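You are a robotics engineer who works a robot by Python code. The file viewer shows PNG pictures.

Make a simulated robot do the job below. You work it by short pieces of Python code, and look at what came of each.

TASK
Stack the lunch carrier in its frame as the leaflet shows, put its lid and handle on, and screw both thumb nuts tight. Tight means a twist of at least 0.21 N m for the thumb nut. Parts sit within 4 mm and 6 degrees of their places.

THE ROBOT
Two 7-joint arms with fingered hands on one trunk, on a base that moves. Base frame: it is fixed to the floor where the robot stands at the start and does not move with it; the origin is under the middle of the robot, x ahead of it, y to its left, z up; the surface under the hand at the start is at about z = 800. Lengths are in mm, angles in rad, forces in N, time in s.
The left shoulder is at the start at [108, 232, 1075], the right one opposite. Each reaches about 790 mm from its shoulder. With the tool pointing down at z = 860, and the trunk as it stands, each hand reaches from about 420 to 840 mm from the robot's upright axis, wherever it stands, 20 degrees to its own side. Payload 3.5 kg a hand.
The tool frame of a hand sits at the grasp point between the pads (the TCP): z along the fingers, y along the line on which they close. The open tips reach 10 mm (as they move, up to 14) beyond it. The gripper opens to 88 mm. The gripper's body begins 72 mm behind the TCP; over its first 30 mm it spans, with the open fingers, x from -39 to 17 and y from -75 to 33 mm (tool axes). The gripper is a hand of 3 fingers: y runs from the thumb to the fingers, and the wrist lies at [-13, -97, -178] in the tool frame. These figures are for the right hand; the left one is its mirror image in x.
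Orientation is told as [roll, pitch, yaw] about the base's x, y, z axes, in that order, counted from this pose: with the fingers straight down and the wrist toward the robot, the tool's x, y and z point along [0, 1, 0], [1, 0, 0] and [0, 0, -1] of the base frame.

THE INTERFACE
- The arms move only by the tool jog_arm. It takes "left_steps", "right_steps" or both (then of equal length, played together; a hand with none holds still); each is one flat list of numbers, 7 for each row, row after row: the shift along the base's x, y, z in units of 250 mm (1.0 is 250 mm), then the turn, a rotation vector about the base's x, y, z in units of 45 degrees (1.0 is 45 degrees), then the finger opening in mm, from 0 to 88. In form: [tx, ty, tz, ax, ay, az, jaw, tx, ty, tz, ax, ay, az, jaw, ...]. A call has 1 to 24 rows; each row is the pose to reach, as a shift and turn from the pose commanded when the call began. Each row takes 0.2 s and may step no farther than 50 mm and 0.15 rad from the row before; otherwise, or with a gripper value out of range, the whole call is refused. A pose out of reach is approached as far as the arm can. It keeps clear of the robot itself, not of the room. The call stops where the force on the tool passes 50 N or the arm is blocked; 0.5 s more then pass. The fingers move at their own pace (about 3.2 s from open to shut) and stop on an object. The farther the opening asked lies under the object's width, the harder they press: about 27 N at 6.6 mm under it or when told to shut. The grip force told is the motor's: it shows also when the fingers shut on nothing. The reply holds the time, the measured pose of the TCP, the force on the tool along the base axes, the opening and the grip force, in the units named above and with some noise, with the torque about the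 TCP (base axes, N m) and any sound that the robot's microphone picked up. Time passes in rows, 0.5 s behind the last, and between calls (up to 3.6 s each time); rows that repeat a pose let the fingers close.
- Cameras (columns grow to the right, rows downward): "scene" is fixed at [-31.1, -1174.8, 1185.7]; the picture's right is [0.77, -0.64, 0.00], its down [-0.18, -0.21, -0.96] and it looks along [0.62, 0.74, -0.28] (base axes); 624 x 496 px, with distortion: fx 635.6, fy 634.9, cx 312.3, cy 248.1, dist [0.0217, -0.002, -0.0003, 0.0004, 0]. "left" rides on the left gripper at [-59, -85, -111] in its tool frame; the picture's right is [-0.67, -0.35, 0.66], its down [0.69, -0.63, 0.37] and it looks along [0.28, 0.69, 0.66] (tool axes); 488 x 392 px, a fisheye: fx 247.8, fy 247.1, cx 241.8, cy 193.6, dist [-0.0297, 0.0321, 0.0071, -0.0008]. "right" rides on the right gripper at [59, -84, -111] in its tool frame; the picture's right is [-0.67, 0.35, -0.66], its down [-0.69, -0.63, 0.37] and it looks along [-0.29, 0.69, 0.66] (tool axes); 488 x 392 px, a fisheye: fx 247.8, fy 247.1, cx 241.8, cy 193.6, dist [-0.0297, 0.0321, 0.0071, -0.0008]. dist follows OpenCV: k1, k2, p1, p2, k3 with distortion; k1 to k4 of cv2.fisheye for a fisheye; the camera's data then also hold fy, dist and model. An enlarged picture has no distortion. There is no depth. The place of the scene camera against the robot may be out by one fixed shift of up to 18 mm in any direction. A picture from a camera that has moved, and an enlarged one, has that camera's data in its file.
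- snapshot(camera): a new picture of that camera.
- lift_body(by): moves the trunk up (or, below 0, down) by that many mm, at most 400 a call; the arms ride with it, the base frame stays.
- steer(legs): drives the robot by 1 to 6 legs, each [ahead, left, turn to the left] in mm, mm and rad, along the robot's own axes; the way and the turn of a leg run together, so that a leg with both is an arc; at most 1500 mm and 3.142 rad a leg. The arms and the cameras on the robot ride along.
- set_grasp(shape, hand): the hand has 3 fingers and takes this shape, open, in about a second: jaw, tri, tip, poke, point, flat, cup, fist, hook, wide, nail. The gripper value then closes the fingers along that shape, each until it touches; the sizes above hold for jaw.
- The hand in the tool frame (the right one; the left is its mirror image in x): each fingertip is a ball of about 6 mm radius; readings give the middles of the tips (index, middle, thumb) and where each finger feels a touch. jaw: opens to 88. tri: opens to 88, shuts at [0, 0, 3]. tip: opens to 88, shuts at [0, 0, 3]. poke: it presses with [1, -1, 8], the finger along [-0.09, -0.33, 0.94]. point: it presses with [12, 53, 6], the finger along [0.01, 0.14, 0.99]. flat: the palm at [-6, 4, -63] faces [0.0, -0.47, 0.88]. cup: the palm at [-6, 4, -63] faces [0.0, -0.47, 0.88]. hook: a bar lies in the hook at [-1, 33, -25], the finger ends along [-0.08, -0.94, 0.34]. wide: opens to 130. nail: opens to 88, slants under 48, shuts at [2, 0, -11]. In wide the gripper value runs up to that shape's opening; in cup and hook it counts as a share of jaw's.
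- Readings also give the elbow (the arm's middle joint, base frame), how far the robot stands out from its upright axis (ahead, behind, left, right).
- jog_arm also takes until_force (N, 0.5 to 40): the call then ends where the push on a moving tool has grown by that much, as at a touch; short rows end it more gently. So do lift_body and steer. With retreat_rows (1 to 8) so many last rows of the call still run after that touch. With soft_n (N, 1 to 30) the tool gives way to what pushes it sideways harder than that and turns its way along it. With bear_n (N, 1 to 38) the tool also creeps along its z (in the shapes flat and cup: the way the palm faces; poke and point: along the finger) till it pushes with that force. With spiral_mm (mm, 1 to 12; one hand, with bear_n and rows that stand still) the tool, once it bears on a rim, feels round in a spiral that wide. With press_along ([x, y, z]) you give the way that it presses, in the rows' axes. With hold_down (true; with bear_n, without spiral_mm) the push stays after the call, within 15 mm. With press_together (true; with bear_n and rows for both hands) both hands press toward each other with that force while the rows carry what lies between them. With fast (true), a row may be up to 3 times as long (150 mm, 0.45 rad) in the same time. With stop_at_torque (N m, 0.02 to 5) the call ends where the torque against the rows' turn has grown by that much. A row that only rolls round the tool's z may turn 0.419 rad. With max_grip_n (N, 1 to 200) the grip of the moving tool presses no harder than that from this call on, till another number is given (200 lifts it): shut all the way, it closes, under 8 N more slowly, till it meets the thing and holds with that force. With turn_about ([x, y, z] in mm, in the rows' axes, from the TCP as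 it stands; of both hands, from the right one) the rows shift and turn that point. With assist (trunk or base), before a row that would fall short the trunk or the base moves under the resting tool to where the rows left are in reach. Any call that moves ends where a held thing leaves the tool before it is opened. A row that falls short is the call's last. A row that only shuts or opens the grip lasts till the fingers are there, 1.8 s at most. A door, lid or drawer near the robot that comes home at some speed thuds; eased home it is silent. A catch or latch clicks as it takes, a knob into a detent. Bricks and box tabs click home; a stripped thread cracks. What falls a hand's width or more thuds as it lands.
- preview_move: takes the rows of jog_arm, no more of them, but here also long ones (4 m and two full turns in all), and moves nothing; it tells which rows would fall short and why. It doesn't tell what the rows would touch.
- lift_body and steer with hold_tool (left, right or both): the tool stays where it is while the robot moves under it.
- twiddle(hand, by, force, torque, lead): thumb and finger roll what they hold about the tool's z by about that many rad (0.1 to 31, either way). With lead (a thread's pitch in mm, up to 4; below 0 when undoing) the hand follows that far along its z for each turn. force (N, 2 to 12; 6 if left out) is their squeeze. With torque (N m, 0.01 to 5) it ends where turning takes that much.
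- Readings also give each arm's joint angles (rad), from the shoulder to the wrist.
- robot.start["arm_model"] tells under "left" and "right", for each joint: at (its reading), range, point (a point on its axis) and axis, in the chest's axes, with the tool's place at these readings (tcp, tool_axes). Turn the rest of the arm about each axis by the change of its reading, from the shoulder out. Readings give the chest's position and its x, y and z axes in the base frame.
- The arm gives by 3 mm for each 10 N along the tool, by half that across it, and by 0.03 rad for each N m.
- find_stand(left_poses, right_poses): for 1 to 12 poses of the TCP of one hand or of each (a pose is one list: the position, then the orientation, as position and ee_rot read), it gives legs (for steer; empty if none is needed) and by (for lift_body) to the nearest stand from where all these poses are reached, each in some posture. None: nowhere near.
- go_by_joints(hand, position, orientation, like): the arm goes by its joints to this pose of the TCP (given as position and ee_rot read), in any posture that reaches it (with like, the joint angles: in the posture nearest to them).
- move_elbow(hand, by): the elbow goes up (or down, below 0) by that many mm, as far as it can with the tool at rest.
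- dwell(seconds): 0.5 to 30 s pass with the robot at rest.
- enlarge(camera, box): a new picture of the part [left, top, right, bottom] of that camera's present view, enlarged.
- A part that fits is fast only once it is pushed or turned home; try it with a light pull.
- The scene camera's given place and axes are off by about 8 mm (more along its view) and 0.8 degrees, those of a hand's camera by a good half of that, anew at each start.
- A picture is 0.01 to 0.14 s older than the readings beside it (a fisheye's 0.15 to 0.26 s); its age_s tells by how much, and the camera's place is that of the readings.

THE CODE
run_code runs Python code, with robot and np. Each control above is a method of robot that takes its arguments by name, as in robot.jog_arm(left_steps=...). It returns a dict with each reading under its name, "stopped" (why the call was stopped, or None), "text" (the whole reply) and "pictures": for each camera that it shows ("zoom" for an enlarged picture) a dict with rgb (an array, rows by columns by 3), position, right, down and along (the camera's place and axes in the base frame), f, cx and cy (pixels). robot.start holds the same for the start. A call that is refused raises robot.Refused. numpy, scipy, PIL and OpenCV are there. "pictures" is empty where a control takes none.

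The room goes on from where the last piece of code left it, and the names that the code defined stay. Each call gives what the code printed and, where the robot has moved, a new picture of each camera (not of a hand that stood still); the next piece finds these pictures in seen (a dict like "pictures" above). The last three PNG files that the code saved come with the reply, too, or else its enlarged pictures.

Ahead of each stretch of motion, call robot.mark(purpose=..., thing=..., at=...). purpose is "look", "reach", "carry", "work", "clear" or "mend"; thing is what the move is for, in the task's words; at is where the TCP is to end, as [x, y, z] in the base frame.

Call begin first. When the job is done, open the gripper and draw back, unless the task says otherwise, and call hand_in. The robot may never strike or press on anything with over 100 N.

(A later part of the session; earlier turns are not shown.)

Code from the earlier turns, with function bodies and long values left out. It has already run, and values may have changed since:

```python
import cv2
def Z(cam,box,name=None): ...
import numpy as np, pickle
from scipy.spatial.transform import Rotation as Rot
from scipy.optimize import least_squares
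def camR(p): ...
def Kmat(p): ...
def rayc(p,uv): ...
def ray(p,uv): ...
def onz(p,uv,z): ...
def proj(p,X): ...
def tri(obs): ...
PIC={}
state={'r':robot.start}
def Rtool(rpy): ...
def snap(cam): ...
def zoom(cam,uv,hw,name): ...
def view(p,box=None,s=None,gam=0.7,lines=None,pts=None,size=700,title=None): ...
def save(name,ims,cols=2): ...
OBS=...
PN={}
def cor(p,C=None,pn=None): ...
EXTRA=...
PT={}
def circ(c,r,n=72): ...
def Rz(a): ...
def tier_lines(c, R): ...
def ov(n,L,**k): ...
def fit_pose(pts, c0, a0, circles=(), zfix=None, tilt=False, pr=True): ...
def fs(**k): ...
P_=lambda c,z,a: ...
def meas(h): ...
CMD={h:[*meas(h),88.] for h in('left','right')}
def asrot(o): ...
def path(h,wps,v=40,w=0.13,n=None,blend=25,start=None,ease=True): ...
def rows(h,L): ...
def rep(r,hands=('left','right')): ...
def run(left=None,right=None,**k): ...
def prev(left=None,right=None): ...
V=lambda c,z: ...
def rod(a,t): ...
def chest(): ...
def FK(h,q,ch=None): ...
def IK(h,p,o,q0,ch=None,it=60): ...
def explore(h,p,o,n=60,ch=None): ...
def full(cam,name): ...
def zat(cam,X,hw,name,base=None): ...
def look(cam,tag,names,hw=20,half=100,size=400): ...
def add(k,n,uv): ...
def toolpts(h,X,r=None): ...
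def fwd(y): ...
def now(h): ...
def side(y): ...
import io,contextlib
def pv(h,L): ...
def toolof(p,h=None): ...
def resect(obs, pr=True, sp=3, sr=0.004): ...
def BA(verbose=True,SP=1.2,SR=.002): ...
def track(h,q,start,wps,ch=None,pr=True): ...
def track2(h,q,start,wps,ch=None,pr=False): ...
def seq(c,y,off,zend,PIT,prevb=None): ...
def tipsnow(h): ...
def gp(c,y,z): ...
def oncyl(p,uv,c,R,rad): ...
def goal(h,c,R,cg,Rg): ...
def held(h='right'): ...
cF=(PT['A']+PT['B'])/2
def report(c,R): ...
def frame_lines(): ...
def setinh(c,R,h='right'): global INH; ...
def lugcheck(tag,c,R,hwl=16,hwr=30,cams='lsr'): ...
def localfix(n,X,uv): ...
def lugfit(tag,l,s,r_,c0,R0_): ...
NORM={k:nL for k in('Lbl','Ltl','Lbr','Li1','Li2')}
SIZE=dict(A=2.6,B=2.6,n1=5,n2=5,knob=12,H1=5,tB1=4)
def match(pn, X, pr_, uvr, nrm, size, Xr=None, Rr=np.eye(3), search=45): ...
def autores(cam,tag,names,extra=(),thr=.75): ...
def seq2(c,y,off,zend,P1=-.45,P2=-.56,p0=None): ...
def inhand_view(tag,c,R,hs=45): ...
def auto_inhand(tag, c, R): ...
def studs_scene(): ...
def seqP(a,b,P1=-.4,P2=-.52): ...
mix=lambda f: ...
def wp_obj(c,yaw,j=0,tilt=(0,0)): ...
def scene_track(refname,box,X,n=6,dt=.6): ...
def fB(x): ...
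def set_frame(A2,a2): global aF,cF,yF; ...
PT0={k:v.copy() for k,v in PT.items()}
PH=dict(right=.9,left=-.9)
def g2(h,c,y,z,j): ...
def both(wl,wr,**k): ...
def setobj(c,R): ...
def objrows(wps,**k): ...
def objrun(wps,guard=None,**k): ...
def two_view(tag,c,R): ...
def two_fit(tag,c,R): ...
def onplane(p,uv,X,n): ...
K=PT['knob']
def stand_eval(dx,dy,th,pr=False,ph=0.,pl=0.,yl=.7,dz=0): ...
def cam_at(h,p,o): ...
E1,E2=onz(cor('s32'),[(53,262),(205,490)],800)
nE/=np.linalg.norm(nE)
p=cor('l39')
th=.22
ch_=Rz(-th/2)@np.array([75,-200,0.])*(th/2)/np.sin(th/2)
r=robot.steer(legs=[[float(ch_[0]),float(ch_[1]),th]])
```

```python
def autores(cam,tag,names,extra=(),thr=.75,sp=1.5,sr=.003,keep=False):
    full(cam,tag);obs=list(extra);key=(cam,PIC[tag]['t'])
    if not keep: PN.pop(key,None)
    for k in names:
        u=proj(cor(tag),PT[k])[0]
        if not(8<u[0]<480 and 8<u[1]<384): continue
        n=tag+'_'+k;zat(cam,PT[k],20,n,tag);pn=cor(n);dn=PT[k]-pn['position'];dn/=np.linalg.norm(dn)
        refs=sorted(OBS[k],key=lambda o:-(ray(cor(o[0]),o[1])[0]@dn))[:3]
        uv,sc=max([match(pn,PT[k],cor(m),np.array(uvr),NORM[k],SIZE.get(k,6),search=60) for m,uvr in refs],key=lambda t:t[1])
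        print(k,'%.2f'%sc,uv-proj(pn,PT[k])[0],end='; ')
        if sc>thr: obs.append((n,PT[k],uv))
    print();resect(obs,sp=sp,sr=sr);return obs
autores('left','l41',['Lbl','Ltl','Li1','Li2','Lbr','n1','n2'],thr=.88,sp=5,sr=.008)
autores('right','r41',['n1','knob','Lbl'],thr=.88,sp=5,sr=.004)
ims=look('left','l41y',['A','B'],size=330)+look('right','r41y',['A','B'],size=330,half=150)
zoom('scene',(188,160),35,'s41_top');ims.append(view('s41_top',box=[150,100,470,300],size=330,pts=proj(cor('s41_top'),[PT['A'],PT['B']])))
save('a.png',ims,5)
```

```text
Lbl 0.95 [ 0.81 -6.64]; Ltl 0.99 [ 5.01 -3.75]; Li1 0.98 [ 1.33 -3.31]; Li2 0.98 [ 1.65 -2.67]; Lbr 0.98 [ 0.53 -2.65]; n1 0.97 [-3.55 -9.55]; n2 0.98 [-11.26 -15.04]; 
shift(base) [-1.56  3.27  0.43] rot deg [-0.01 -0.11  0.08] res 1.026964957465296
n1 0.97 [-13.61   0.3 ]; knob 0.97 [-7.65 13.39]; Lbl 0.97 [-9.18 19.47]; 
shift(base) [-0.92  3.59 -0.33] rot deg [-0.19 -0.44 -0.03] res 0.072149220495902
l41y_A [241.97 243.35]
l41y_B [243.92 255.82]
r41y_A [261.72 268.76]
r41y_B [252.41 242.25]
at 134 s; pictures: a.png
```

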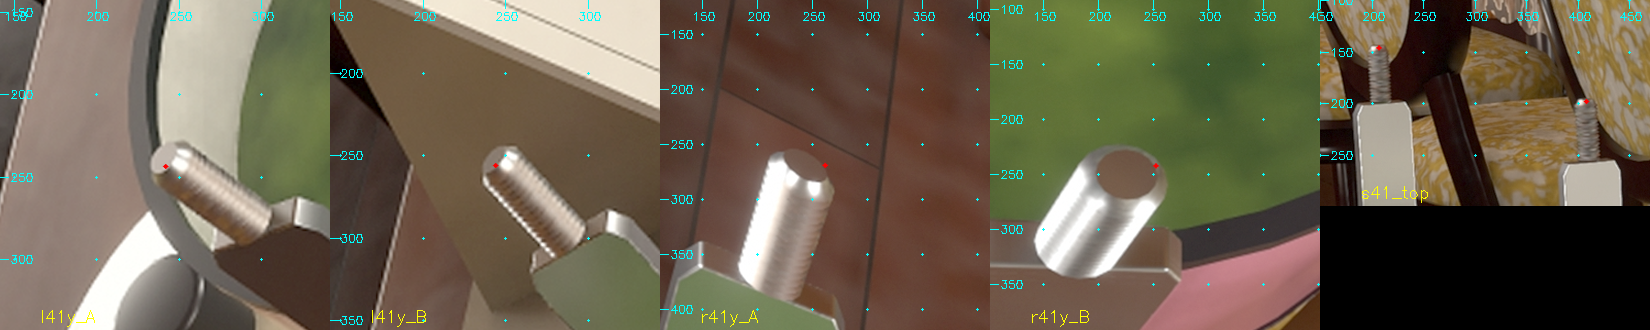

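```python
zoom('scene',(108,250),35,'s41_nuts');new={}
for k,ref in(('n1',(410,168)),('n2',(207,264.5))):
    u,sc=match(cor('s41_nuts'),PT[k],cor('s_nuts'),np.array(ref),-cor('s_nuts')['along'],6,Xr=PT0[k],search=25);print(k,sc,u,proj(cor('s41_nuts'),PT[k]));new[k]=[('s41_nuts',tuple(u))]
oL=autores('left','l41',['Lbl','Ltl','Li1','Li2','Lbr','n1','n2'],thr=.88,sp=5,sr=.008);oR=autores('right','r41',['n1','knob','Lbl'],thr=.88,sp=5,sr=.004)
OBS['n2old']=OBS['n2'];PT['n2old']=PT['n2'].copy();OBS['n2']=[]
for k in new: OBS[k]+=new[k]
for n,X,uv in oL+oR: add(n.split('_')[1],n,tuple(uv))
add('A','l41y_A',(241,241));add('B','l41y_B',(244.5,254));add('A','r41y_A',(244,269));add('B','r41y_B',(226,250));add('A','s41_top',(205.2,146));add('B','s41_top',(407,198))
EXTRA.append(lambda P:[(P['n2'][2]-P['n2old'][2])/.1,(P['A'][2]-P['n2old'][2]-195.5)/.2])
with contextlib.redirect_stdout(io.StringIO()) as f: BA(SP=2.)
print('\n'.join(l for l in f.getvalue().split('\n') if l[:2] in('A ','B ','n1','n2','kn','co','sc','le','ri','H1') or '133' in l))
cF=(PT['A']+PT['B'])/2;d=PT['A']-PT['B'];aF=np.arctan2(d[1],d[0]);yF=aF-np.pi/2;K=PT['knob'];print(cF,np.degrees(aF),np.linalg.norm(d))
def tool_true(h):
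    # tool pose with this state's fitted camera error taken out
    p=dict(snap(h));p['cam']=h;p['t']=state['r']['time_s'];return toolof(cor(p,C={h:np.zeros(6)}))
for h in PH: print(h,tool_true(h)[0]-CMD[h][0])
```

```text
n1 0.640022337436676 [319.38 152.57] [[342.27 153.56]]
n2 0.8256932497024536 [207.2  264.66] [[207.71 264.25]]
Lbl 0.95 [ 0.82 -6.64]; Ltl 0.99 [ 5.01 -3.75]; Li1 0.98 [ 1.33 -3.31]; Li2 0.98 [ 1.65 -2.67]; Lbr 0.98 [ 0.53 -2.64]; n1 0.97 [-3.52 -9.52]; n2 0.98 [-11.27 -15.06]; 
shift(base) [-1.56  3.27  0.43] rot deg [-0.01 -0.11  0.08] res 1.0308926000797953
n1 0.97 [-13.59   0.29]; knob 0.97 [-7.65 13.39]; Lbl 0.97 [-9.18 19.47]; 
shift(base) [-0.92  3.59 -0.33] rot deg [-0.19 -0.44 -0.03] res 0.07235843603635317
scene [-3.39  7.48  9.16] [0.   1.15 0.15]
left [ 3.89 -3.24 -5.41] [-0.23  0.45 -0.29]
right [-0.07 -3.69  3.41] [0.04 0.09 0.04]
('left', 133.5) [ 0.72  1.8  -1.69] [-0.03 -0.09 -0.06]
('right', 133.5) [-0.3  -2.99  0.27] [-0.05  0.   -0.04]
A [ 622.49   21.52 1012.58] res [0.13 0.   0.16 0.   0.14 0.08 0.16]
B [ 607.69 -114.23 1012.55] res [0.08 0.03 0.1  0.09 0.13]
n1 [512.86 114.17 817.18] res [0.65 0.01 4.24 0.21 0.21]
n2 [434.99  23.74 817.16] res [0.32 0.15]
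knob [ 791.78 -126.42  834.76] res [0.44 0.07 0.22 0.47 0.13 0.08 0.09 0.36]
H1 [ 540.75 -818.34  803.61] res [0.05 0.11 0.02 0.02]
n2old [435.2   23.66 817.14] res [0.05 0.   0.06 0.06]
cost 47.196613157720265
[ 615.09  -46.36 1012.57] 83.7775970667159 136.5590122819035
right [-1.13  3.45 -0.82]
left [-1.7   1.09  0.26]
at 134 s; pictures: 738_zoom.png, 739_zoom.png, 740_zoom.png
```

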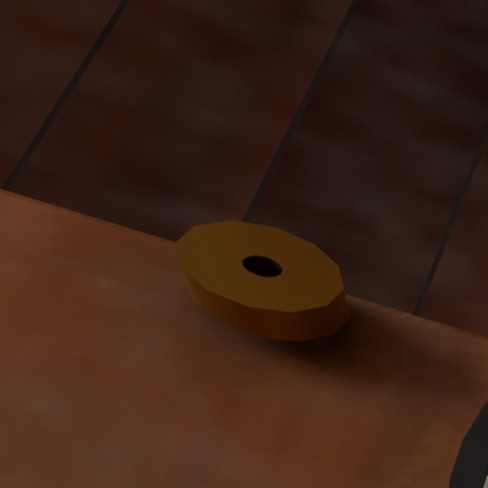

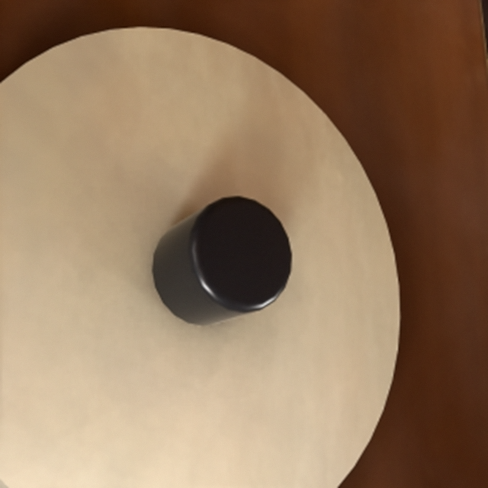

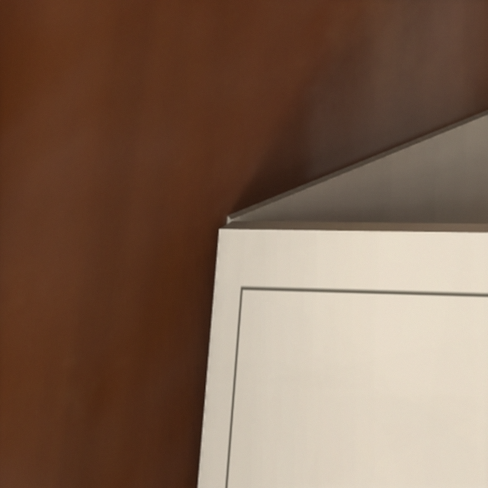

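```python
OBS['n1']=[o_ for o_ in OBS['n1'] if o_[0]!='s41_nuts']
with contextlib.redirect_stdout(io.StringIO()) as f: BA(SP=1.6)
print('\n'.join(l for l in f.getvalue().split('\n') if l[:2] in('A ','B ','n1','n2','kn','co','le','ri')))
cF=(PT['A']+PT['B'])/2;d=PT['A']-PT['B'];aF=np.arctan2(d[1],d[0]);yF=aF-np.pi/2;K=PT['knob'].copy();print(cF,np.degrees(aF))
OD=np.array([-1.,3.,0]);yl=.7
gK=V(K,830.5)+1.2*side(yl)-OD
robot.mark(purpose='reach',thing='lid',at=gK.tolist())
r=run(right=path('right',[(V(gK,1030),yl,46),(V(gK,856),yl,46)],blend=18,v=35))
zat('right',V(K,825),75,'r42');zat('scene',V(K,830),35,'s42')
def lid_lines(k,R=np.eye(3)): return [l@R.T+k for l in(circ([0,0,0],12.5),circ([0,0,-17.2],12),circ([0,0,-26.5],60),circ([0,0,-29.5],60))]
save('a.png',[ov(n,lid_lines(K),size=560,pts=proj(cor(n),tipsnow('right')+(OD if n[0]=='s' else 0))) for n in('r42','s42')])
```

```text
left [ 3.74 -3.32 -5.51] [-0.21  0.45 -0.28]
right [ 0.03 -3.99  3.58] [0.01 0.12 0.02]
A [ 622.58   21.46 1012.85] res [0.14 0.01 0.15 0.   0.17 0.03 0.15]
B [ 607.77 -114.14 1012.82] res [0.16 0.04 0.09 0.07 0.05]
n1 [513.53 113.75 817.45] res [0.71 0.01 0.07 0.12]
n2 [435.23  23.68 817.44] res [0.15 0.07]
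knob [ 791.97 -126.49  834.92] res [0.16 0.08 0.29 0.5  0.13 0.09 0.09 0.22]
n2old [435.14  23.94 817.42] res [0.03 0.01 0.06 0.07]
cost 24.038422193797032
[ 615.17  -46.34 1012.84] 83.76613003791174
t 136.8 stopped: None
  right [792.8, -128.2, 854.7] [-0.004, 0.0, 0.701] F [0.4, 0.1, 0.4] T [0.01, 0.0, -0.02] gap 46.5 grip 0.0 elbow [513.3, -391.8, 1073.8] cmd [ 792.2  -128.58  856.  ]
   right joints allow a turn about the tool's z of : [1.222, -0.349]
at 137 s; pictures: scene, right, a.png
```

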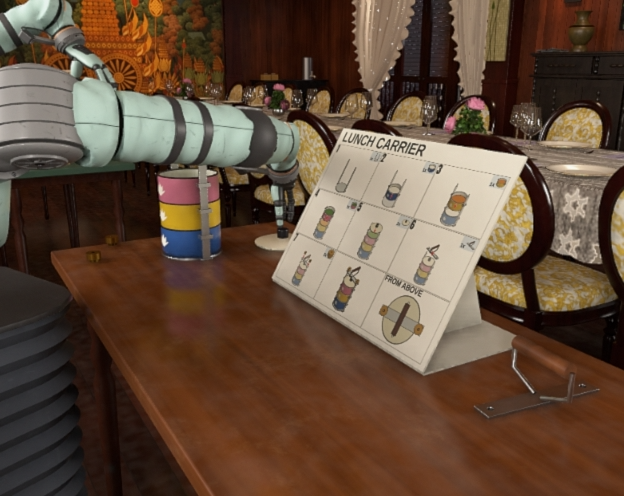

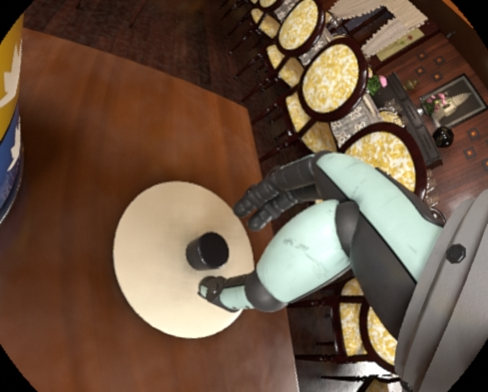

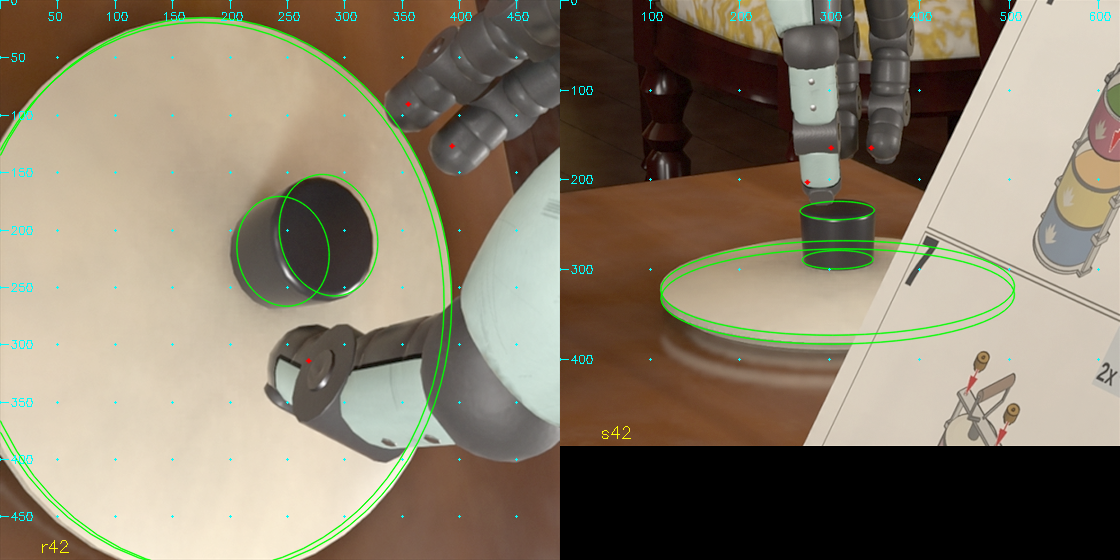

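```python
r=run(right=path('right',[(V(gK,831),yl,40)],v=10))
r=run(right=[(CMD['right'][0],CMD['right'][1],0.)]*3,max_grip_n=12);print(r['right_fingertips'])
assert r['right_finger_gap']>15 and r['right_grasp_force']>5
robot.mark(purpose='carry',thing='lid',at=V(cF,989).tolist())
r=run(right=path('right',[(V(gK,865),yl,0)],v=12));print(r['right_fingertips'])
k_=K+[0,0,34]
zat('right',k_-[0,0,25],100,'r43');zat('scene',k_,35,'s43')
save('a.png',[ov(n,lid_lines(k_),size=560) for n in('r43','s43')])
```

```text
t 138.1 stopped: None
  right [792.7, -127.3, 831.9] [-0.004, 0.002, 0.701] F [0.9, -1.0, 0.2] T [0.01, 0.02, 0.01] gap 40.4 grip 0.0 elbow [508.1, -388.1, 1055.7] cmd [ 792.2  -128.58  831.  ]
   right joints allow a turn about the tool's z of : [1.047, -0.349]
t 140.2 stopped: None
  right [792.5, -127.0, 830.2] [-0.004, 0.0, 0.703] F [-0.5, -0.3, 0.0] T [0.01, -0.02, 0.01] gap 17.2 grip 8.6 elbow [509.1, -388.6, 1058.9] cmd [ 792.2  -128.58  831.  ]
   left_mean force : [0.12, -0.04, -0.05]
   right_mean force : [-0.06, 0.11, 0.21]
   right_touch : [[3.7, 11.9, 3.2], [-6.0, 8.0, 2.8], [0.4, -13.3, 1.9]]
   right joints allow a turn about the tool's z of : [1.047, -0.349]
[[5.0, 15.4, 4.3], [-9.0, 12.4, 3.5], [0.2, -17.3, 2.1]]
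t 141.6 stopped: None
  right [792.7, -128.1, 864.1] [-0.004, 0.002, 0.703] F [-0.6, 0.7, -1.3] T [0.02, 0.02, -0.01] gap 17.9 grip 12.0 elbow [515.8, -398.9, 1077.5] cmd [ 792.2  -128.58  865.  ]
   right_touch : [[4.6, 12.3, 3.1], [-6.9, 8.0, 1.9], [2.0, -13.5, 2.4]]
   right joints allow a turn about the tool's z of : [1.222, -0.349]
[[5.4, 15.2, 3.7], [-10.6, 10.7, 1.8], [0.2, -17.3, 2.1]]
at 142 s; pictures: scene, right, a.png
```

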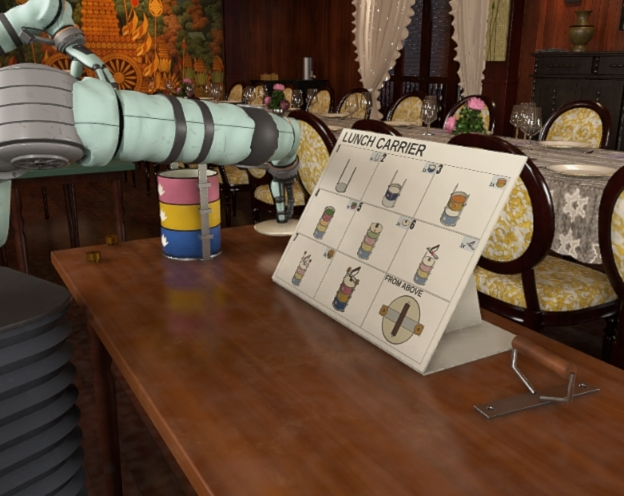

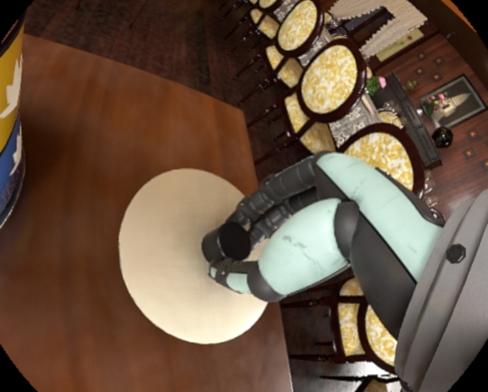

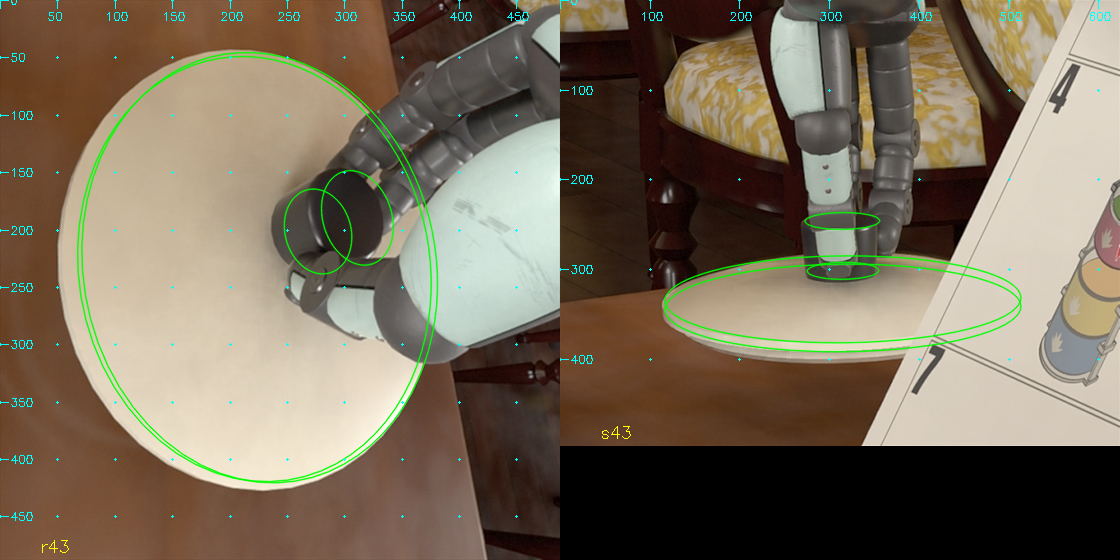

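```python
gF=V(cF,1048)-OD-1.0*side(yl)
r=run(right=path('right',[(V(gK,1066),yl,0),(V(gF,1070),yl,0),(gF,yl,0)],v=32,blend=16));print(r['right_fingertips'])
def edge_pts(n,c,R,rad,h0,h1,score,rng_px=25,N=72,arc=None):
    # silhouette of a disc edge (heights h0..h1) in picture n; returns circle observations
    p=cor(n);S=cv2.GaussianBlur(score(p['rgb'].astype(np.float32)),(0,0),1.0);H,W=S.shape;out={h0:[],h1:[]}
    o_=(p['position']-c)@R
    for t in np.linspace(0,2*np.pi,N,endpoint=False):
        e=fwd(t);h=h1 if (o_-e*rad)@e>0 else h0
        u,u2,u3=proj(p,np.array([e*rad+[0,0,h],fwd(t+.01)*rad+[0,0,h],e*(rad+1)+[0,0,h]])@R.T+c)
        nn=np.array([-(u2-u)[1],(u2-u)[0]]);nn/=np.linalg.norm(nn);nn*=np.sign(nn@(u3-u))
        s=np.arange(-rng_px,rng_px+.1,.5);q=(u+s[:,None]*nn).astype(np.float32)
        if q.min()<1 or q[:,0].max()>W-2 or q[:,1].max()>H-2: continue
        v=cv2.remap(S,q[:,0][None],q[:,1][None],cv2.INTER_LINEAR)[0];g=v[:-4]-v[4:];k=g.argmax()
        if g[k]>.25: out[h].append(q[k+2].astype(float))
    return [(n,rad,h,uv) for h,uv in out.items() if uv]
def fit_circ(circles,c0,R0_=np.eye(3),prior=(5,.1)):
    cp={n:cor(n) for n,*_ in circles};D=[(cp[n]['position'],ray(cp[n],uv),rad,h) for n,rad,h,uv in circles]
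    def f(x):
        R=Rot.from_rotvec([x[3],x[4],0]).as_matrix()@R0_;res=[]
        for o_,d,rad,h in D:
            o2=(o_-c0-x[:3])@R;d2=d@R;P=o2+d2*((h-o2[2])/d2[:,2])[:,None];rr=np.hypot(P[:,0],P[:,1]);e=P[:,:2]/rr[:,None]
            res.append((rr-rad)*np.abs(d2[:,2])/np.hypot(d2[:,2],(d2[:,:2]*e).sum(1)))
        return np.r_[np.concatenate(res),x[:3]/prior[0]*.3,x[3:]/prior[1]*.3]
    s=least_squares(f,np.zeros(5),x_scale=[1,1,1,.02,.02],loss='soft_l1',f_scale=.5);s=least_squares(f,s.x,x_scale=[1,1,1,.02,.02],loss='cauchy',f_scale=.25)
    R=Rot.from_rotvec([s.x[3],s.x[4],0]).as_matrix()@R0_
    print('circle fit',c0+s.x[:3],'normal deg',np.degrees(R[:2,2]),'inliers',(np.abs(s.fun)<.5).sum(),'/',len(s.fun));return c0+s.x[:3],R
cream=lambda im:np.clip((np.minimum(im[...,0],im[...,1])-70)/90,0,1)
dark=lambda im:np.clip((95-im.max(2))/50,0,1)
autores('left','l44',['Lbl','Ltl','Li1','Li2','Lbr','n1','n2','A'],thr=.9,sp=3,sr=.004);autores('right','r44',['n1','n2','A','B','Lbl'],thr=.85,sp=3,sr=.004)
k_=V(cF,1051);zat('right',k_-[0,0,45],105,'r44');zat('left',k_-[0,0,45],62,'l44');zat('scene',k_-[0,0,45],36,'s44')
ci=sum([edge_pts(n,k_,np.eye(3),60,-26.5,-29.5,cream) for n in('r44','l44')],[])
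k_,Rk=fit_circ(ci,k_)
save('a.png',[ov(n,lid_lines(k_,Rk)+[circ(V(cF,963.7),60),circ(V(cF,963.7),56.5)],size=600) for n in('r44','l44','s44')],3)
```

```text
t 145.7 stopped: None
  right [617.3, -49.5, 1046.8] [-0.004, 0.002, 0.701] F [0.4, -0.3, -0.5] T [-0.02, 0.01, 0.06] gap 17.5 grip 11.8 elbow [501.8, -406.4, 1205.7] cmd [ 616.82  -50.1  1048.  ]
   right_touch : [[3.7, 11.5, 2.2], [-5.8, 7.5, 2.6], [1.3, -12.7, 1.8]]
   right joints allow a turn about the tool's z of : [1.571, -1.745]
[[5.4, 15.2, 3.7], [-9.0, 11.7, 3.3], [0.2, -17.3, 2.1]]
Lbl 0.98 [1.24 6.84]; Ltl 0.60 [-49.39 -14.54]; Li1 1.00 [0.04 6.08]; Li2 0.99 [0.31 5.54]; Lbr 0.99 [-1.42  5.39]; n1 0.99 [ 5.8  12.52]; n2 0.99 [ 4.78 11.59]; A 0.96 [ 2.58 13.12]; 
shift(base) [ 0.39 -2.36  0.82] rot deg [ 0.01 -0.02 -0.08] res 0.3894253016890161
n1 0.99 [7.13 1.18]; A 0.88 [16.86 14.68]; B 0.90 [-22.88  -0.68]; 
shift(base) [-3.24 -1.91  0.79] rot deg [ 0.19 -0.86  1.01] res 0.757110302542074
circle fit [ 611.58  -47.06 1054.37] normal deg [-1.43  0.68] inliers 80 / 122
at 146 s; pictures: scene, right, a.png
```

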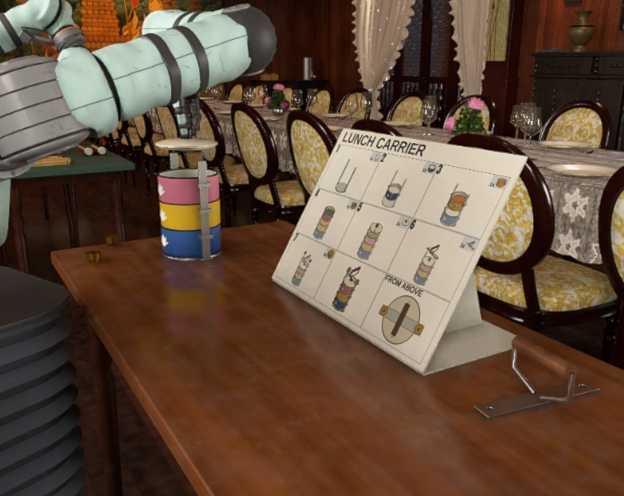

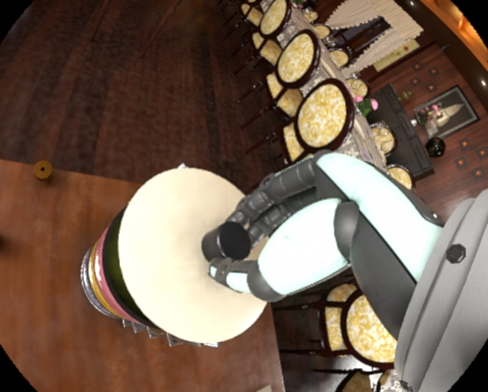

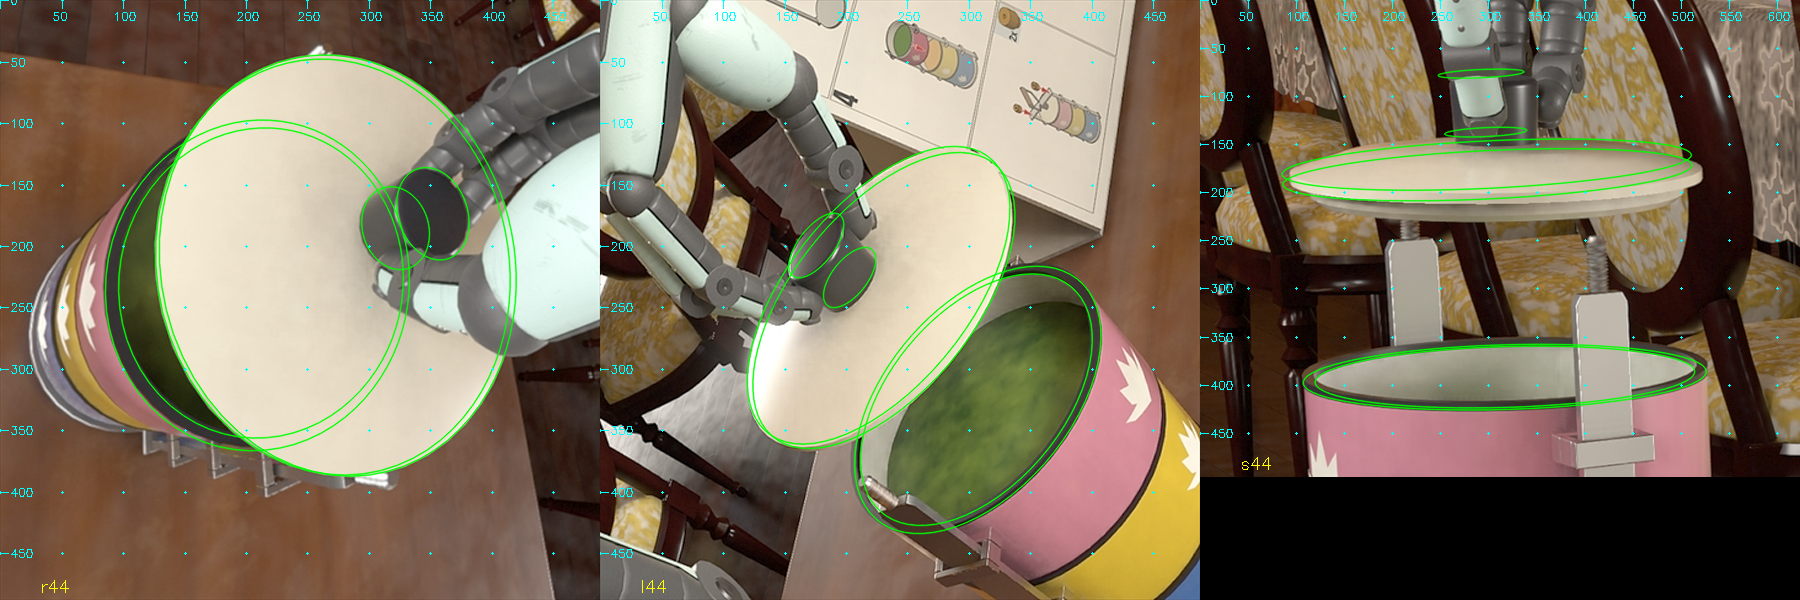

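```python
ci=edge_pts('l44',k_,Rk,60,-26.5,-29.5,cream,rng_px=10)+[('s44',60,-28,[(92,185),(522,180)]*8),('s44',60,-29.5,[(300,212)]*5)]
k_,Rk=fit_circ(ci,k_+[2,0,-3])
def rim_pts(n,c):
    p=cor(n);S=cv2.GaussianBlur(p['rgb'].astype(np.float32).max(2),(0,0),.8);o_=p['position']-c;A_,B_=[],[]
    for t in np.linspace(0,2*np.pi,90,endpoint=False):
        e=fwd(t);fz=e@o_/np.linalg.norm(o_[:2]);near=fz>0
        if abs(fz)<.3: continue
        rad=60.1 if near else 56.6;u,u2,u3=proj(p,np.array([e*rad+[0,0,-2.5],fwd(t+.01)*rad+[0,0,-2.5],e*rad+[0,0,-4]])+c)
        nn=np.array([-(u2-u)[1],(u2-u)[0]]);nn/=np.linalg.norm(nn);nn*=np.sign(nn@(u3-u));s=np.arange(-8,8.1,.5);q=(u+s[:,None]*nn).astype(np.float32)
        v=cv2.remap(S,q[:,0][None],q[:,1][None],cv2.INTER_LINEAR)[0];g=v[4:]-v[:-4];k=g.argmax()
        if g[k]>35: (A_ if near else B_).append(q[k+2].astype(float))
    return [(n,r_,-2.5,u) for r_,u in((60.1,A_),(56.6,B_)) if u]
cR,RR_=fit_circ(rim_pts('l44',V(cF,964.5))+rim_pts('s44',V(cF,964.5))+[('s44',60.1,-1,[(108,397),(524,383)]*6)],V(cF,964.5))
save('a.png',[ov(n,lid_lines(k_,Rk)+[circ(cR,60),circ(cR,56.5)],size=560) for n in('l44','s44')],3)
```

```text
circle fit [ 613.08  -47.4  1053.54] normal deg [-1.12  0.9 ] inliers 47 / 70
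circle fit [615.37 -46.06 965.89] normal deg [-0.17 -0.  ] inliers 117 / 126
at 146 s; pictures: a.png
```

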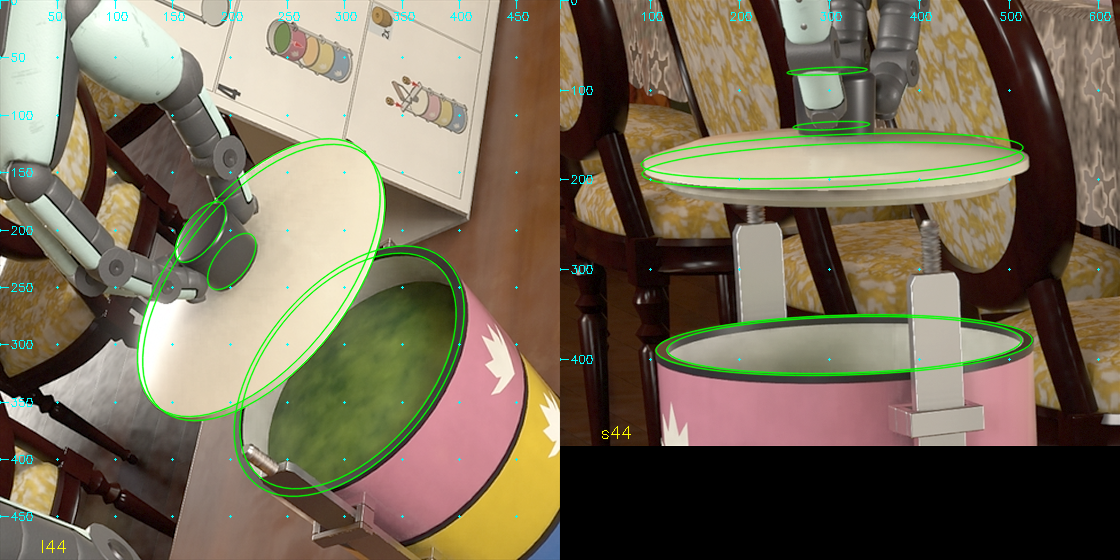

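```python
def fit_circ(circles,c0,R0_=np.eye(3),prior=(5,.1),pts=()):
    cp={n:cor(n) for n,*_ in list(circles)+list(pts)};D=[(cp[n]['position'],ray(cp[n],uv),circ([0,0,h],rad,720)[:-1]) for n,rad,h,uv in circles]
    def f(x):
        R=Rot.from_rotvec([x[3],x[4],0]).as_matrix()@R0_;res=[]
        for o_,d,C in D:
            C=C@R.T+c0+x[:3]-o_;Ln=np.linalg.norm(C,axis=1);k=(d@(C/Ln[:,None]).T).argmax(1);t=C[(k+1)%720]-C[k-1];nn=np.cross(t,d);nn/=np.linalg.norm(nn,axis=1)[:,None];res.append((C[k]*nn).sum(1))
        for n,m,uv in pts:
            d=ray(cp[n],uv)[0];v=R@np.array(m,float)+c0+x[:3]-cp[n]['position'];res.append(v-d*(v@d))
        return np.r_[np.concatenate(res),x[:3]/prior[0]*.3,x[3:]/prior[1]*.3]
    s=least_squares(f,np.zeros(5),x_scale=[1,1,1,.02,.02],loss='soft_l1',f_scale=.5);s=least_squares(f,s.x,x_scale=[1,1,1,.02,.02],loss='cauchy',f_scale=.4)
    R=Rot.from_rotvec([s.x[3],s.x[4],0]).as_matrix()@R0_
    print('circle fit',c0+s.x[:3],'normal deg',np.degrees(R[:2,2]),'inliers',(np.abs(s.fun)<.5).sum(),'/',len(s.fun));return c0+s.x[:3],R
k_,Rk=fit_circ(ci,V(cF,1051),pts=[('s44',(0,0,0),(308,81))]*3)
cR,RR_=fit_circ(rim_pts('l44',cR)+rim_pts('s44',cR)+[('s44',60.1,-1,[(108,397),(524,383)]*6)],cR)
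save('a.png',[ov(n,lid_lines(k_,Rk)+[circ(cR,60),circ(cR,56.5)],size=480) for n in('l44','s44')],3)
```

```text
circle fit [ 613.65  -48.71 1052.82] normal deg [-1.34  0.86] inliers 48 / 79
circle fit [615.31 -46.04 965.89] normal deg [-0.15 -0.04] inliers 122 / 125
at 146 s; pictures: a.png
```

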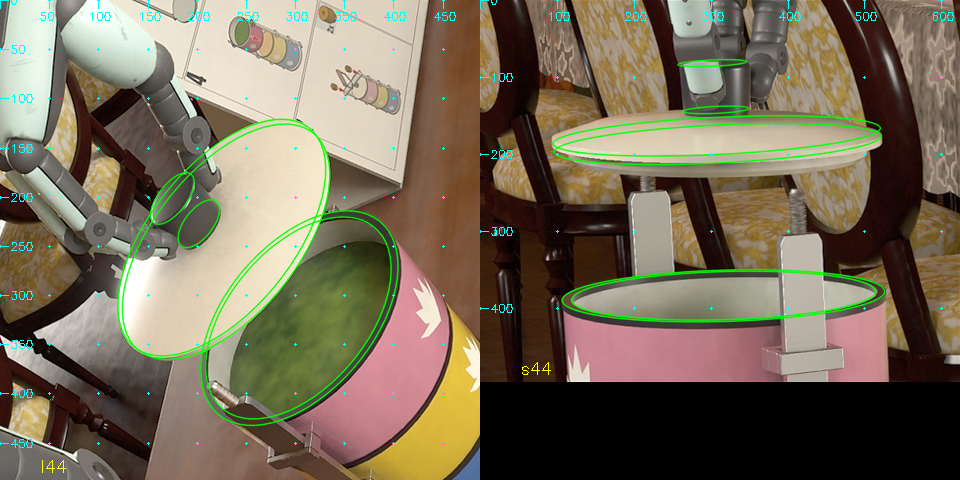

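```python
ci2=ci[:-1]+[('s44',60,-29.5,[(110,199),(150,206),(200,210),(300,212),(400,208),(470,200),(505,193)]*12)]
k_,Rk=fit_circ(ci2,V(cF,1051),pts=[('s44',(0,0,0),(308,81))]*3)
sp_=k_+Rk@[0,0,-33];print('spigot centre',sp_-cR)
assert np.linalg.norm((sp_-cR)[:2])<4 and np.abs(Rk[:2,2]).max()<.08
pg,og=goal('right',sp_,Rk,cR+[0,0,8],np.eye(3));print(pg,og.as_euler('xyz'))
r=run(right=path('right',[(V(pg,CMD['right'][0][2]-6),og,0),(pg,og,0)],v=12,blend=3),until_force=3)
k_=cR+[0,0,41]
autores('left','l45',['Lbl','Li1','Li2','Lbr','n1','n2','A'],thr=.9,sp=3,sr=.004)
zat('left',k_-[0,0,35],52,'l45');zat('scene',k_-[0,0,30],35,'s45')
save('a.png',[ov(n,lid_lines(k_)[::2],size=760) for n in('l45','s45')],3)
```

```text
circle fit [ 614.91  -49.96 1053.  ] normal deg [-0.16 -0.13] inliers 125 / 158
spigot centre [-0.3  -3.84 54.11]
[ 617.2   -46.2  1001.89] [-0.   0.   0.7]
t 148.0 stopped: None
  right [617.3, -45.9, 1000.8] [-0.004, 0.002, 0.703] F [0.5, 0.5, -0.8] T [0.02, -0.03, 0.01] gap 17.5 grip 12.2 elbow [510.3, -405.6, 1184.3] cmd [ 617.2   -46.2  1001.89]
   right_touch : [[4.0, 12.2, 2.7], [-6.7, 8.3, 2.4], [0.5, -12.8, 1.6]]
   right joints allow a turn about the tool's z of : [1.571, -1.745]
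Lbl 0.97 [1.27 7.33]; Li1 0.99 [0.32 6.76]; Li2 1.00 [-0.06  6.19]; Lbr 1.00 [-0.96  5.98]; n1 0.99 [ 5.9 13. ]; n2 1.00 [ 4.82 12.05]; A 0.82 [ 3.26 12.58]; 
shift(base) [ 0.75 -2.32  1.46] rot deg [ 0.02  0.04 -0.09] res 0.21908485973581548
at 148 s; pictures: scene, right, a.png
```

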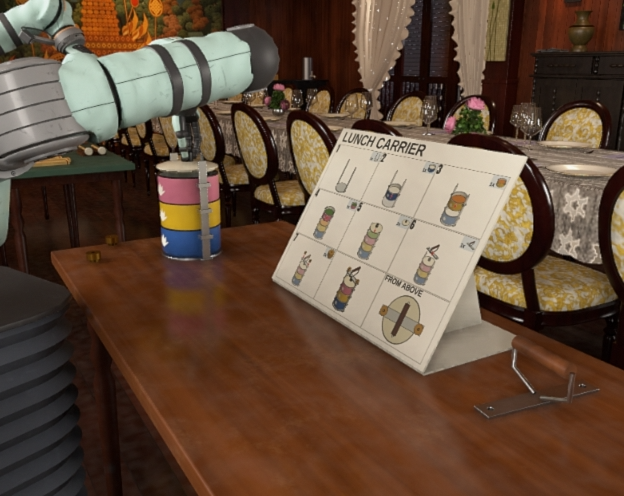

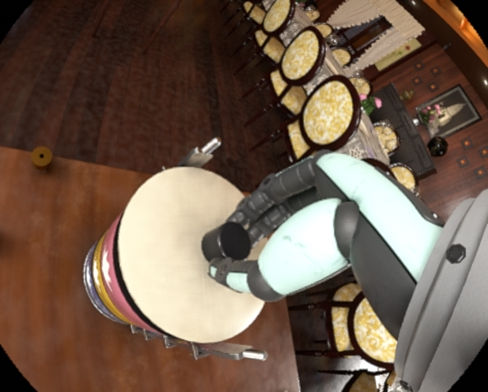

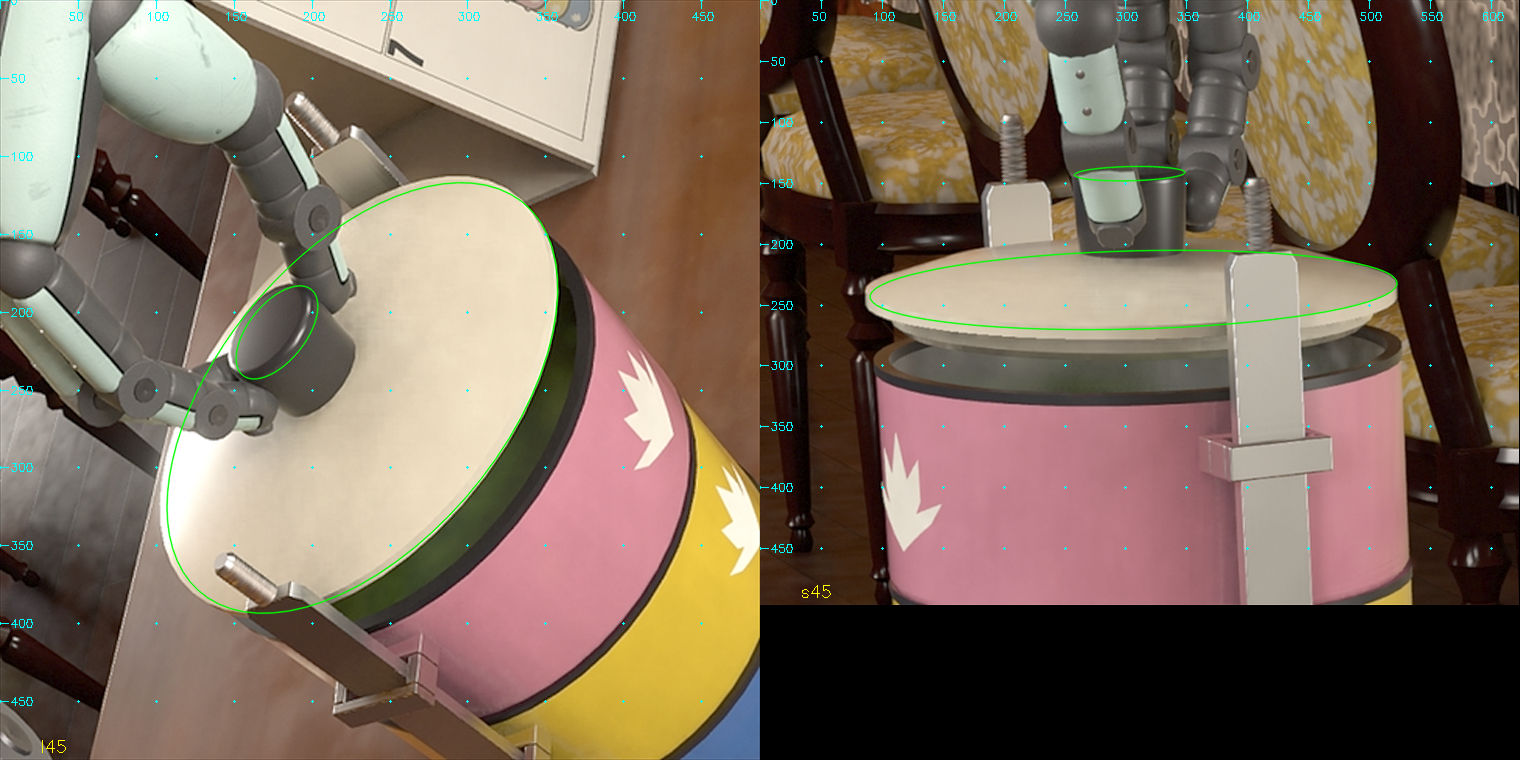

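```python
r=run(right=path('right',[(CMD['right'][0]+[-.4,-.3,-17],None,0)],v=3),until_force=7)
zat('left',k_-[0,0,40],52,'l46');zat('scene',k_-[0,0,30],35,'s46')
save('a.png',[view(n,size=600) for n in('l46','s46')],3)
```

```text
t 150.2 stopped: stopped in row 8 (right hand): the force on the tool changed by as much as was asked; the commanded pose now lies on the row's line, as far along as the tool got
  right [617.1, -45.7, 988.6] [-0.004, 0.0, 0.701] F [0.3, 0.0, 1.2] T [0.01, -0.02, 0.0] gap 17.5 grip 11.5 elbow [512.6, -405.5, 1177.8] cmd [617.1 -45.7 988.6]
   right_touch : [[3.6, 11.9, 2.9], [-6.3, 8.3, 3.1], [1.5, -13.2, 1.9]]
   right joints allow a turn about the tool's z of : [1.571, -1.745]
   stopped in row 8 (right hand) : the force on the tool changed by as much as was asked; the commanded pose now lies on the row's line, as far along as the tool got
at 150 s; pictures: scene, right, a.png
```

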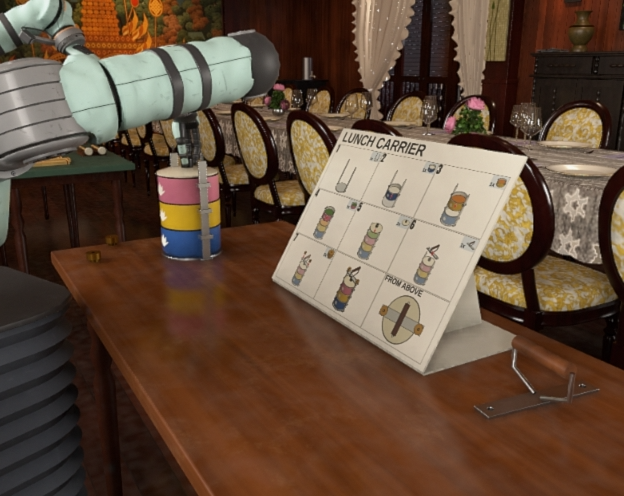

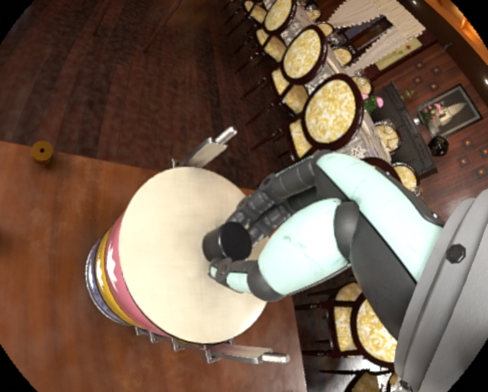

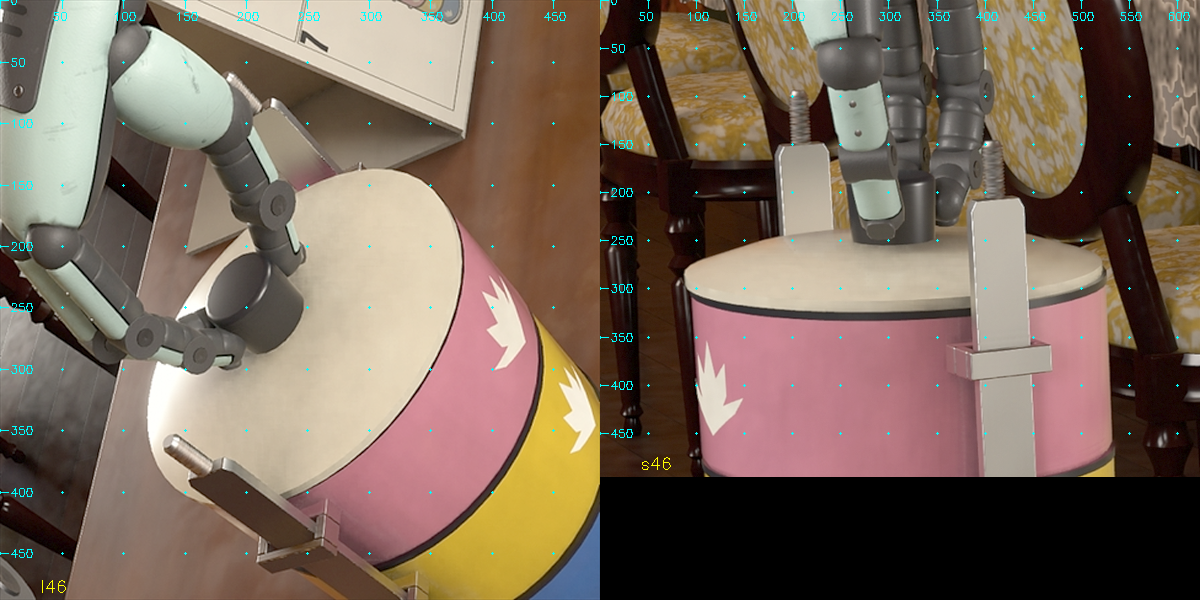

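```python
h2=onz(cor('s_H'),(525,274),PT['H1'][2]);cH=(PT['H1']+h2)/2;d=h2-PT['H1'];aH=np.arctan2(d[1],d[0]);print(cH,np.degrees(aH))
OD=np.array([-1.,1.5,0]);gH=V(cH,cH[2]+55.8)-OD+.5*side(aH);p0=CMD['right'][0].copy()
go=[(p0+[0,0,62],None,40),([590,-300,1070],.15,40),([560,-680,1030],-.3,40),(V(gH,950),aH,40),(V(gH,885),aH,40)]
back=[(gH,aH,40),(V(gH,980),aH,0),([555,-690,1110],-.15,0),([620,-350,1120],.75,0),(V(cF,1100),aF,0),(V(cF,1052),aF,0)]
print(track2('right',np.array(state['r']['right_joint angles']),CMD['right'],go+back,pr=True)[1],pv('right',go+back))
```

```text
[ 605.81 -839.45  803.72] -17.43805540367155
   [ 1.94  0.71 -1.31  1.57  1.75 -1.4   1.29] elbow [ 504.46 -400.14 1207.93] wr [ 550.73 -117.34 1228.38]
   [ 1.99  1.47 -1.41  2.2   1.87 -1.61  1.78] elbow [ 414.27 -602.32 1240.95] wr [ 496.05 -327.   1247.73]
   [ 1.82  2.35 -1.64  2.    1.81 -1.21  0.95] elbow [ 178.73 -699.09 1198.62] wr [ 463.66 -663.43 1207.73]
   [ 1.93  2.08 -2.18  1.24  2.21 -0.77  0.1 ] elbow [ 260.13 -698.78 1192.6 ] wr [ 510.7  -823.48 1127.74]
   [ 1.9   1.96 -2.46  1.21  2.5  -0.48 -0.18] elbow [ 289.97 -692.58 1191.95] wr [ 510.7  -823.46 1062.75]
   [ 1.82  1.88 -2.53  1.19  2.81 -0.38 -0.44] elbow [ 309.67 -686.99 1190.63] wr [ 510.7  -823.43 1037.29]
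   [ 2.11  2.12 -2.18  1.23  2.12 -0.93  0.19] elbow [ 252.18 -701.21 1185.61] wr [ 510.68 -823.46 1157.76]
   [ 2.07  2.33 -1.56  1.82  2.08 -1.56  0.76] elbow [ 190.78 -703.89 1181.58] wr [ 457.27 -688.01 1287.74]
   [ 2.12  1.65 -1.56  1.92  2.24 -1.26  0.56] elbow [ 370.08 -636.74 1246.4 ] wr [ 557.69 -425.31 1297.73]
   [ 2.04  0.73 -1.39  1.28  2.43 -1.24  0.07] elbow [ 495.05 -400.85 1236.67] wr [ 617.19 -144.08 1277.73]
   [ 1.96  0.74 -1.42  1.36  2.33 -1.13  0.05] elbow [ 502.44 -407.02 1215.19] wr [ 617.22 -144.05 1229.74]
Traceback (most recent call last):
  File "code107", line 6, in <module>
    print(track2('right',np.array(state['r']['right_joint angles']),CMD['right'],go+back,pr=True)[1],pv('right',go+back))
                                                                                                     ~~^^^^^^^^^^^^^^^^^
  File "code25", line 4, in pv
    r=robot.preview_move(**{h+'_steps':rows(h,[(np.array(p,float),asrot(o),j) for p,o,j in L])});return r['text'].split('\n')[0][:170]
                                       ~~~~^^^^^^^^^^^^^^^^^^^^^^^^^^^^^^^^^^^^^^^^^^^^^^^^^^^
  File "code13", line 28, in rows
    return [float(x) for p,r,j in L for x in [*((p-p0)/250),*((r*r0.inv()).as_rotvec()/(np.pi/4)),j]]
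                                                               ~^~~~~~~~~
ValueError: Found zero norm quaternions in `quat`.
at 150 s; pictures: none, as the robot has not moved
```

```python
q0=np.array(state['r']['right_joint angles']);res=[]
for y1 in(-.2,.15,.6):
  for y2 in(-.6,-.3,.1):
    for z1 in(1050,960):
        go=[(p0+[0,0,62],yl,40),([570,-200,1050],(yl+y1)/2,40),([560,-400,z1],y1,40),([530,-690,z1-30],y2,40),(V(gH,915),aH,40),(V(gH,885),aH,40)]
        qq,tx,m=track2('right',q0,CMD['right'],go+back);res.append((m,y1,y2,z1,tx,go))
res.sort(key=lambda t:-t[0])
for t in res[:5]: print(t[1:5],pv('right',t[5]+back))
```

```text
(0.6, -0.3, 960, 'm0.15(j5@6) ez1157 sv0.10') every row is in reach
(0.6, 0.1, 960, 'm0.15(j5@6) ez1159 sv0.10') every row is in reach
(0.6, -0.6, 960, 'm0.13(j4@3) ez1154 sv0.10') every row is in reach
(0.6, -0.6, 1050, 'm0.13(j5@6) ez1182 sv0.09') every row is in reach
(0.6, 0.1, 1050, 'm0.12(j2@3) ez1181 sv0.10') every row is in reach
at 150 s; pictures: scene
```

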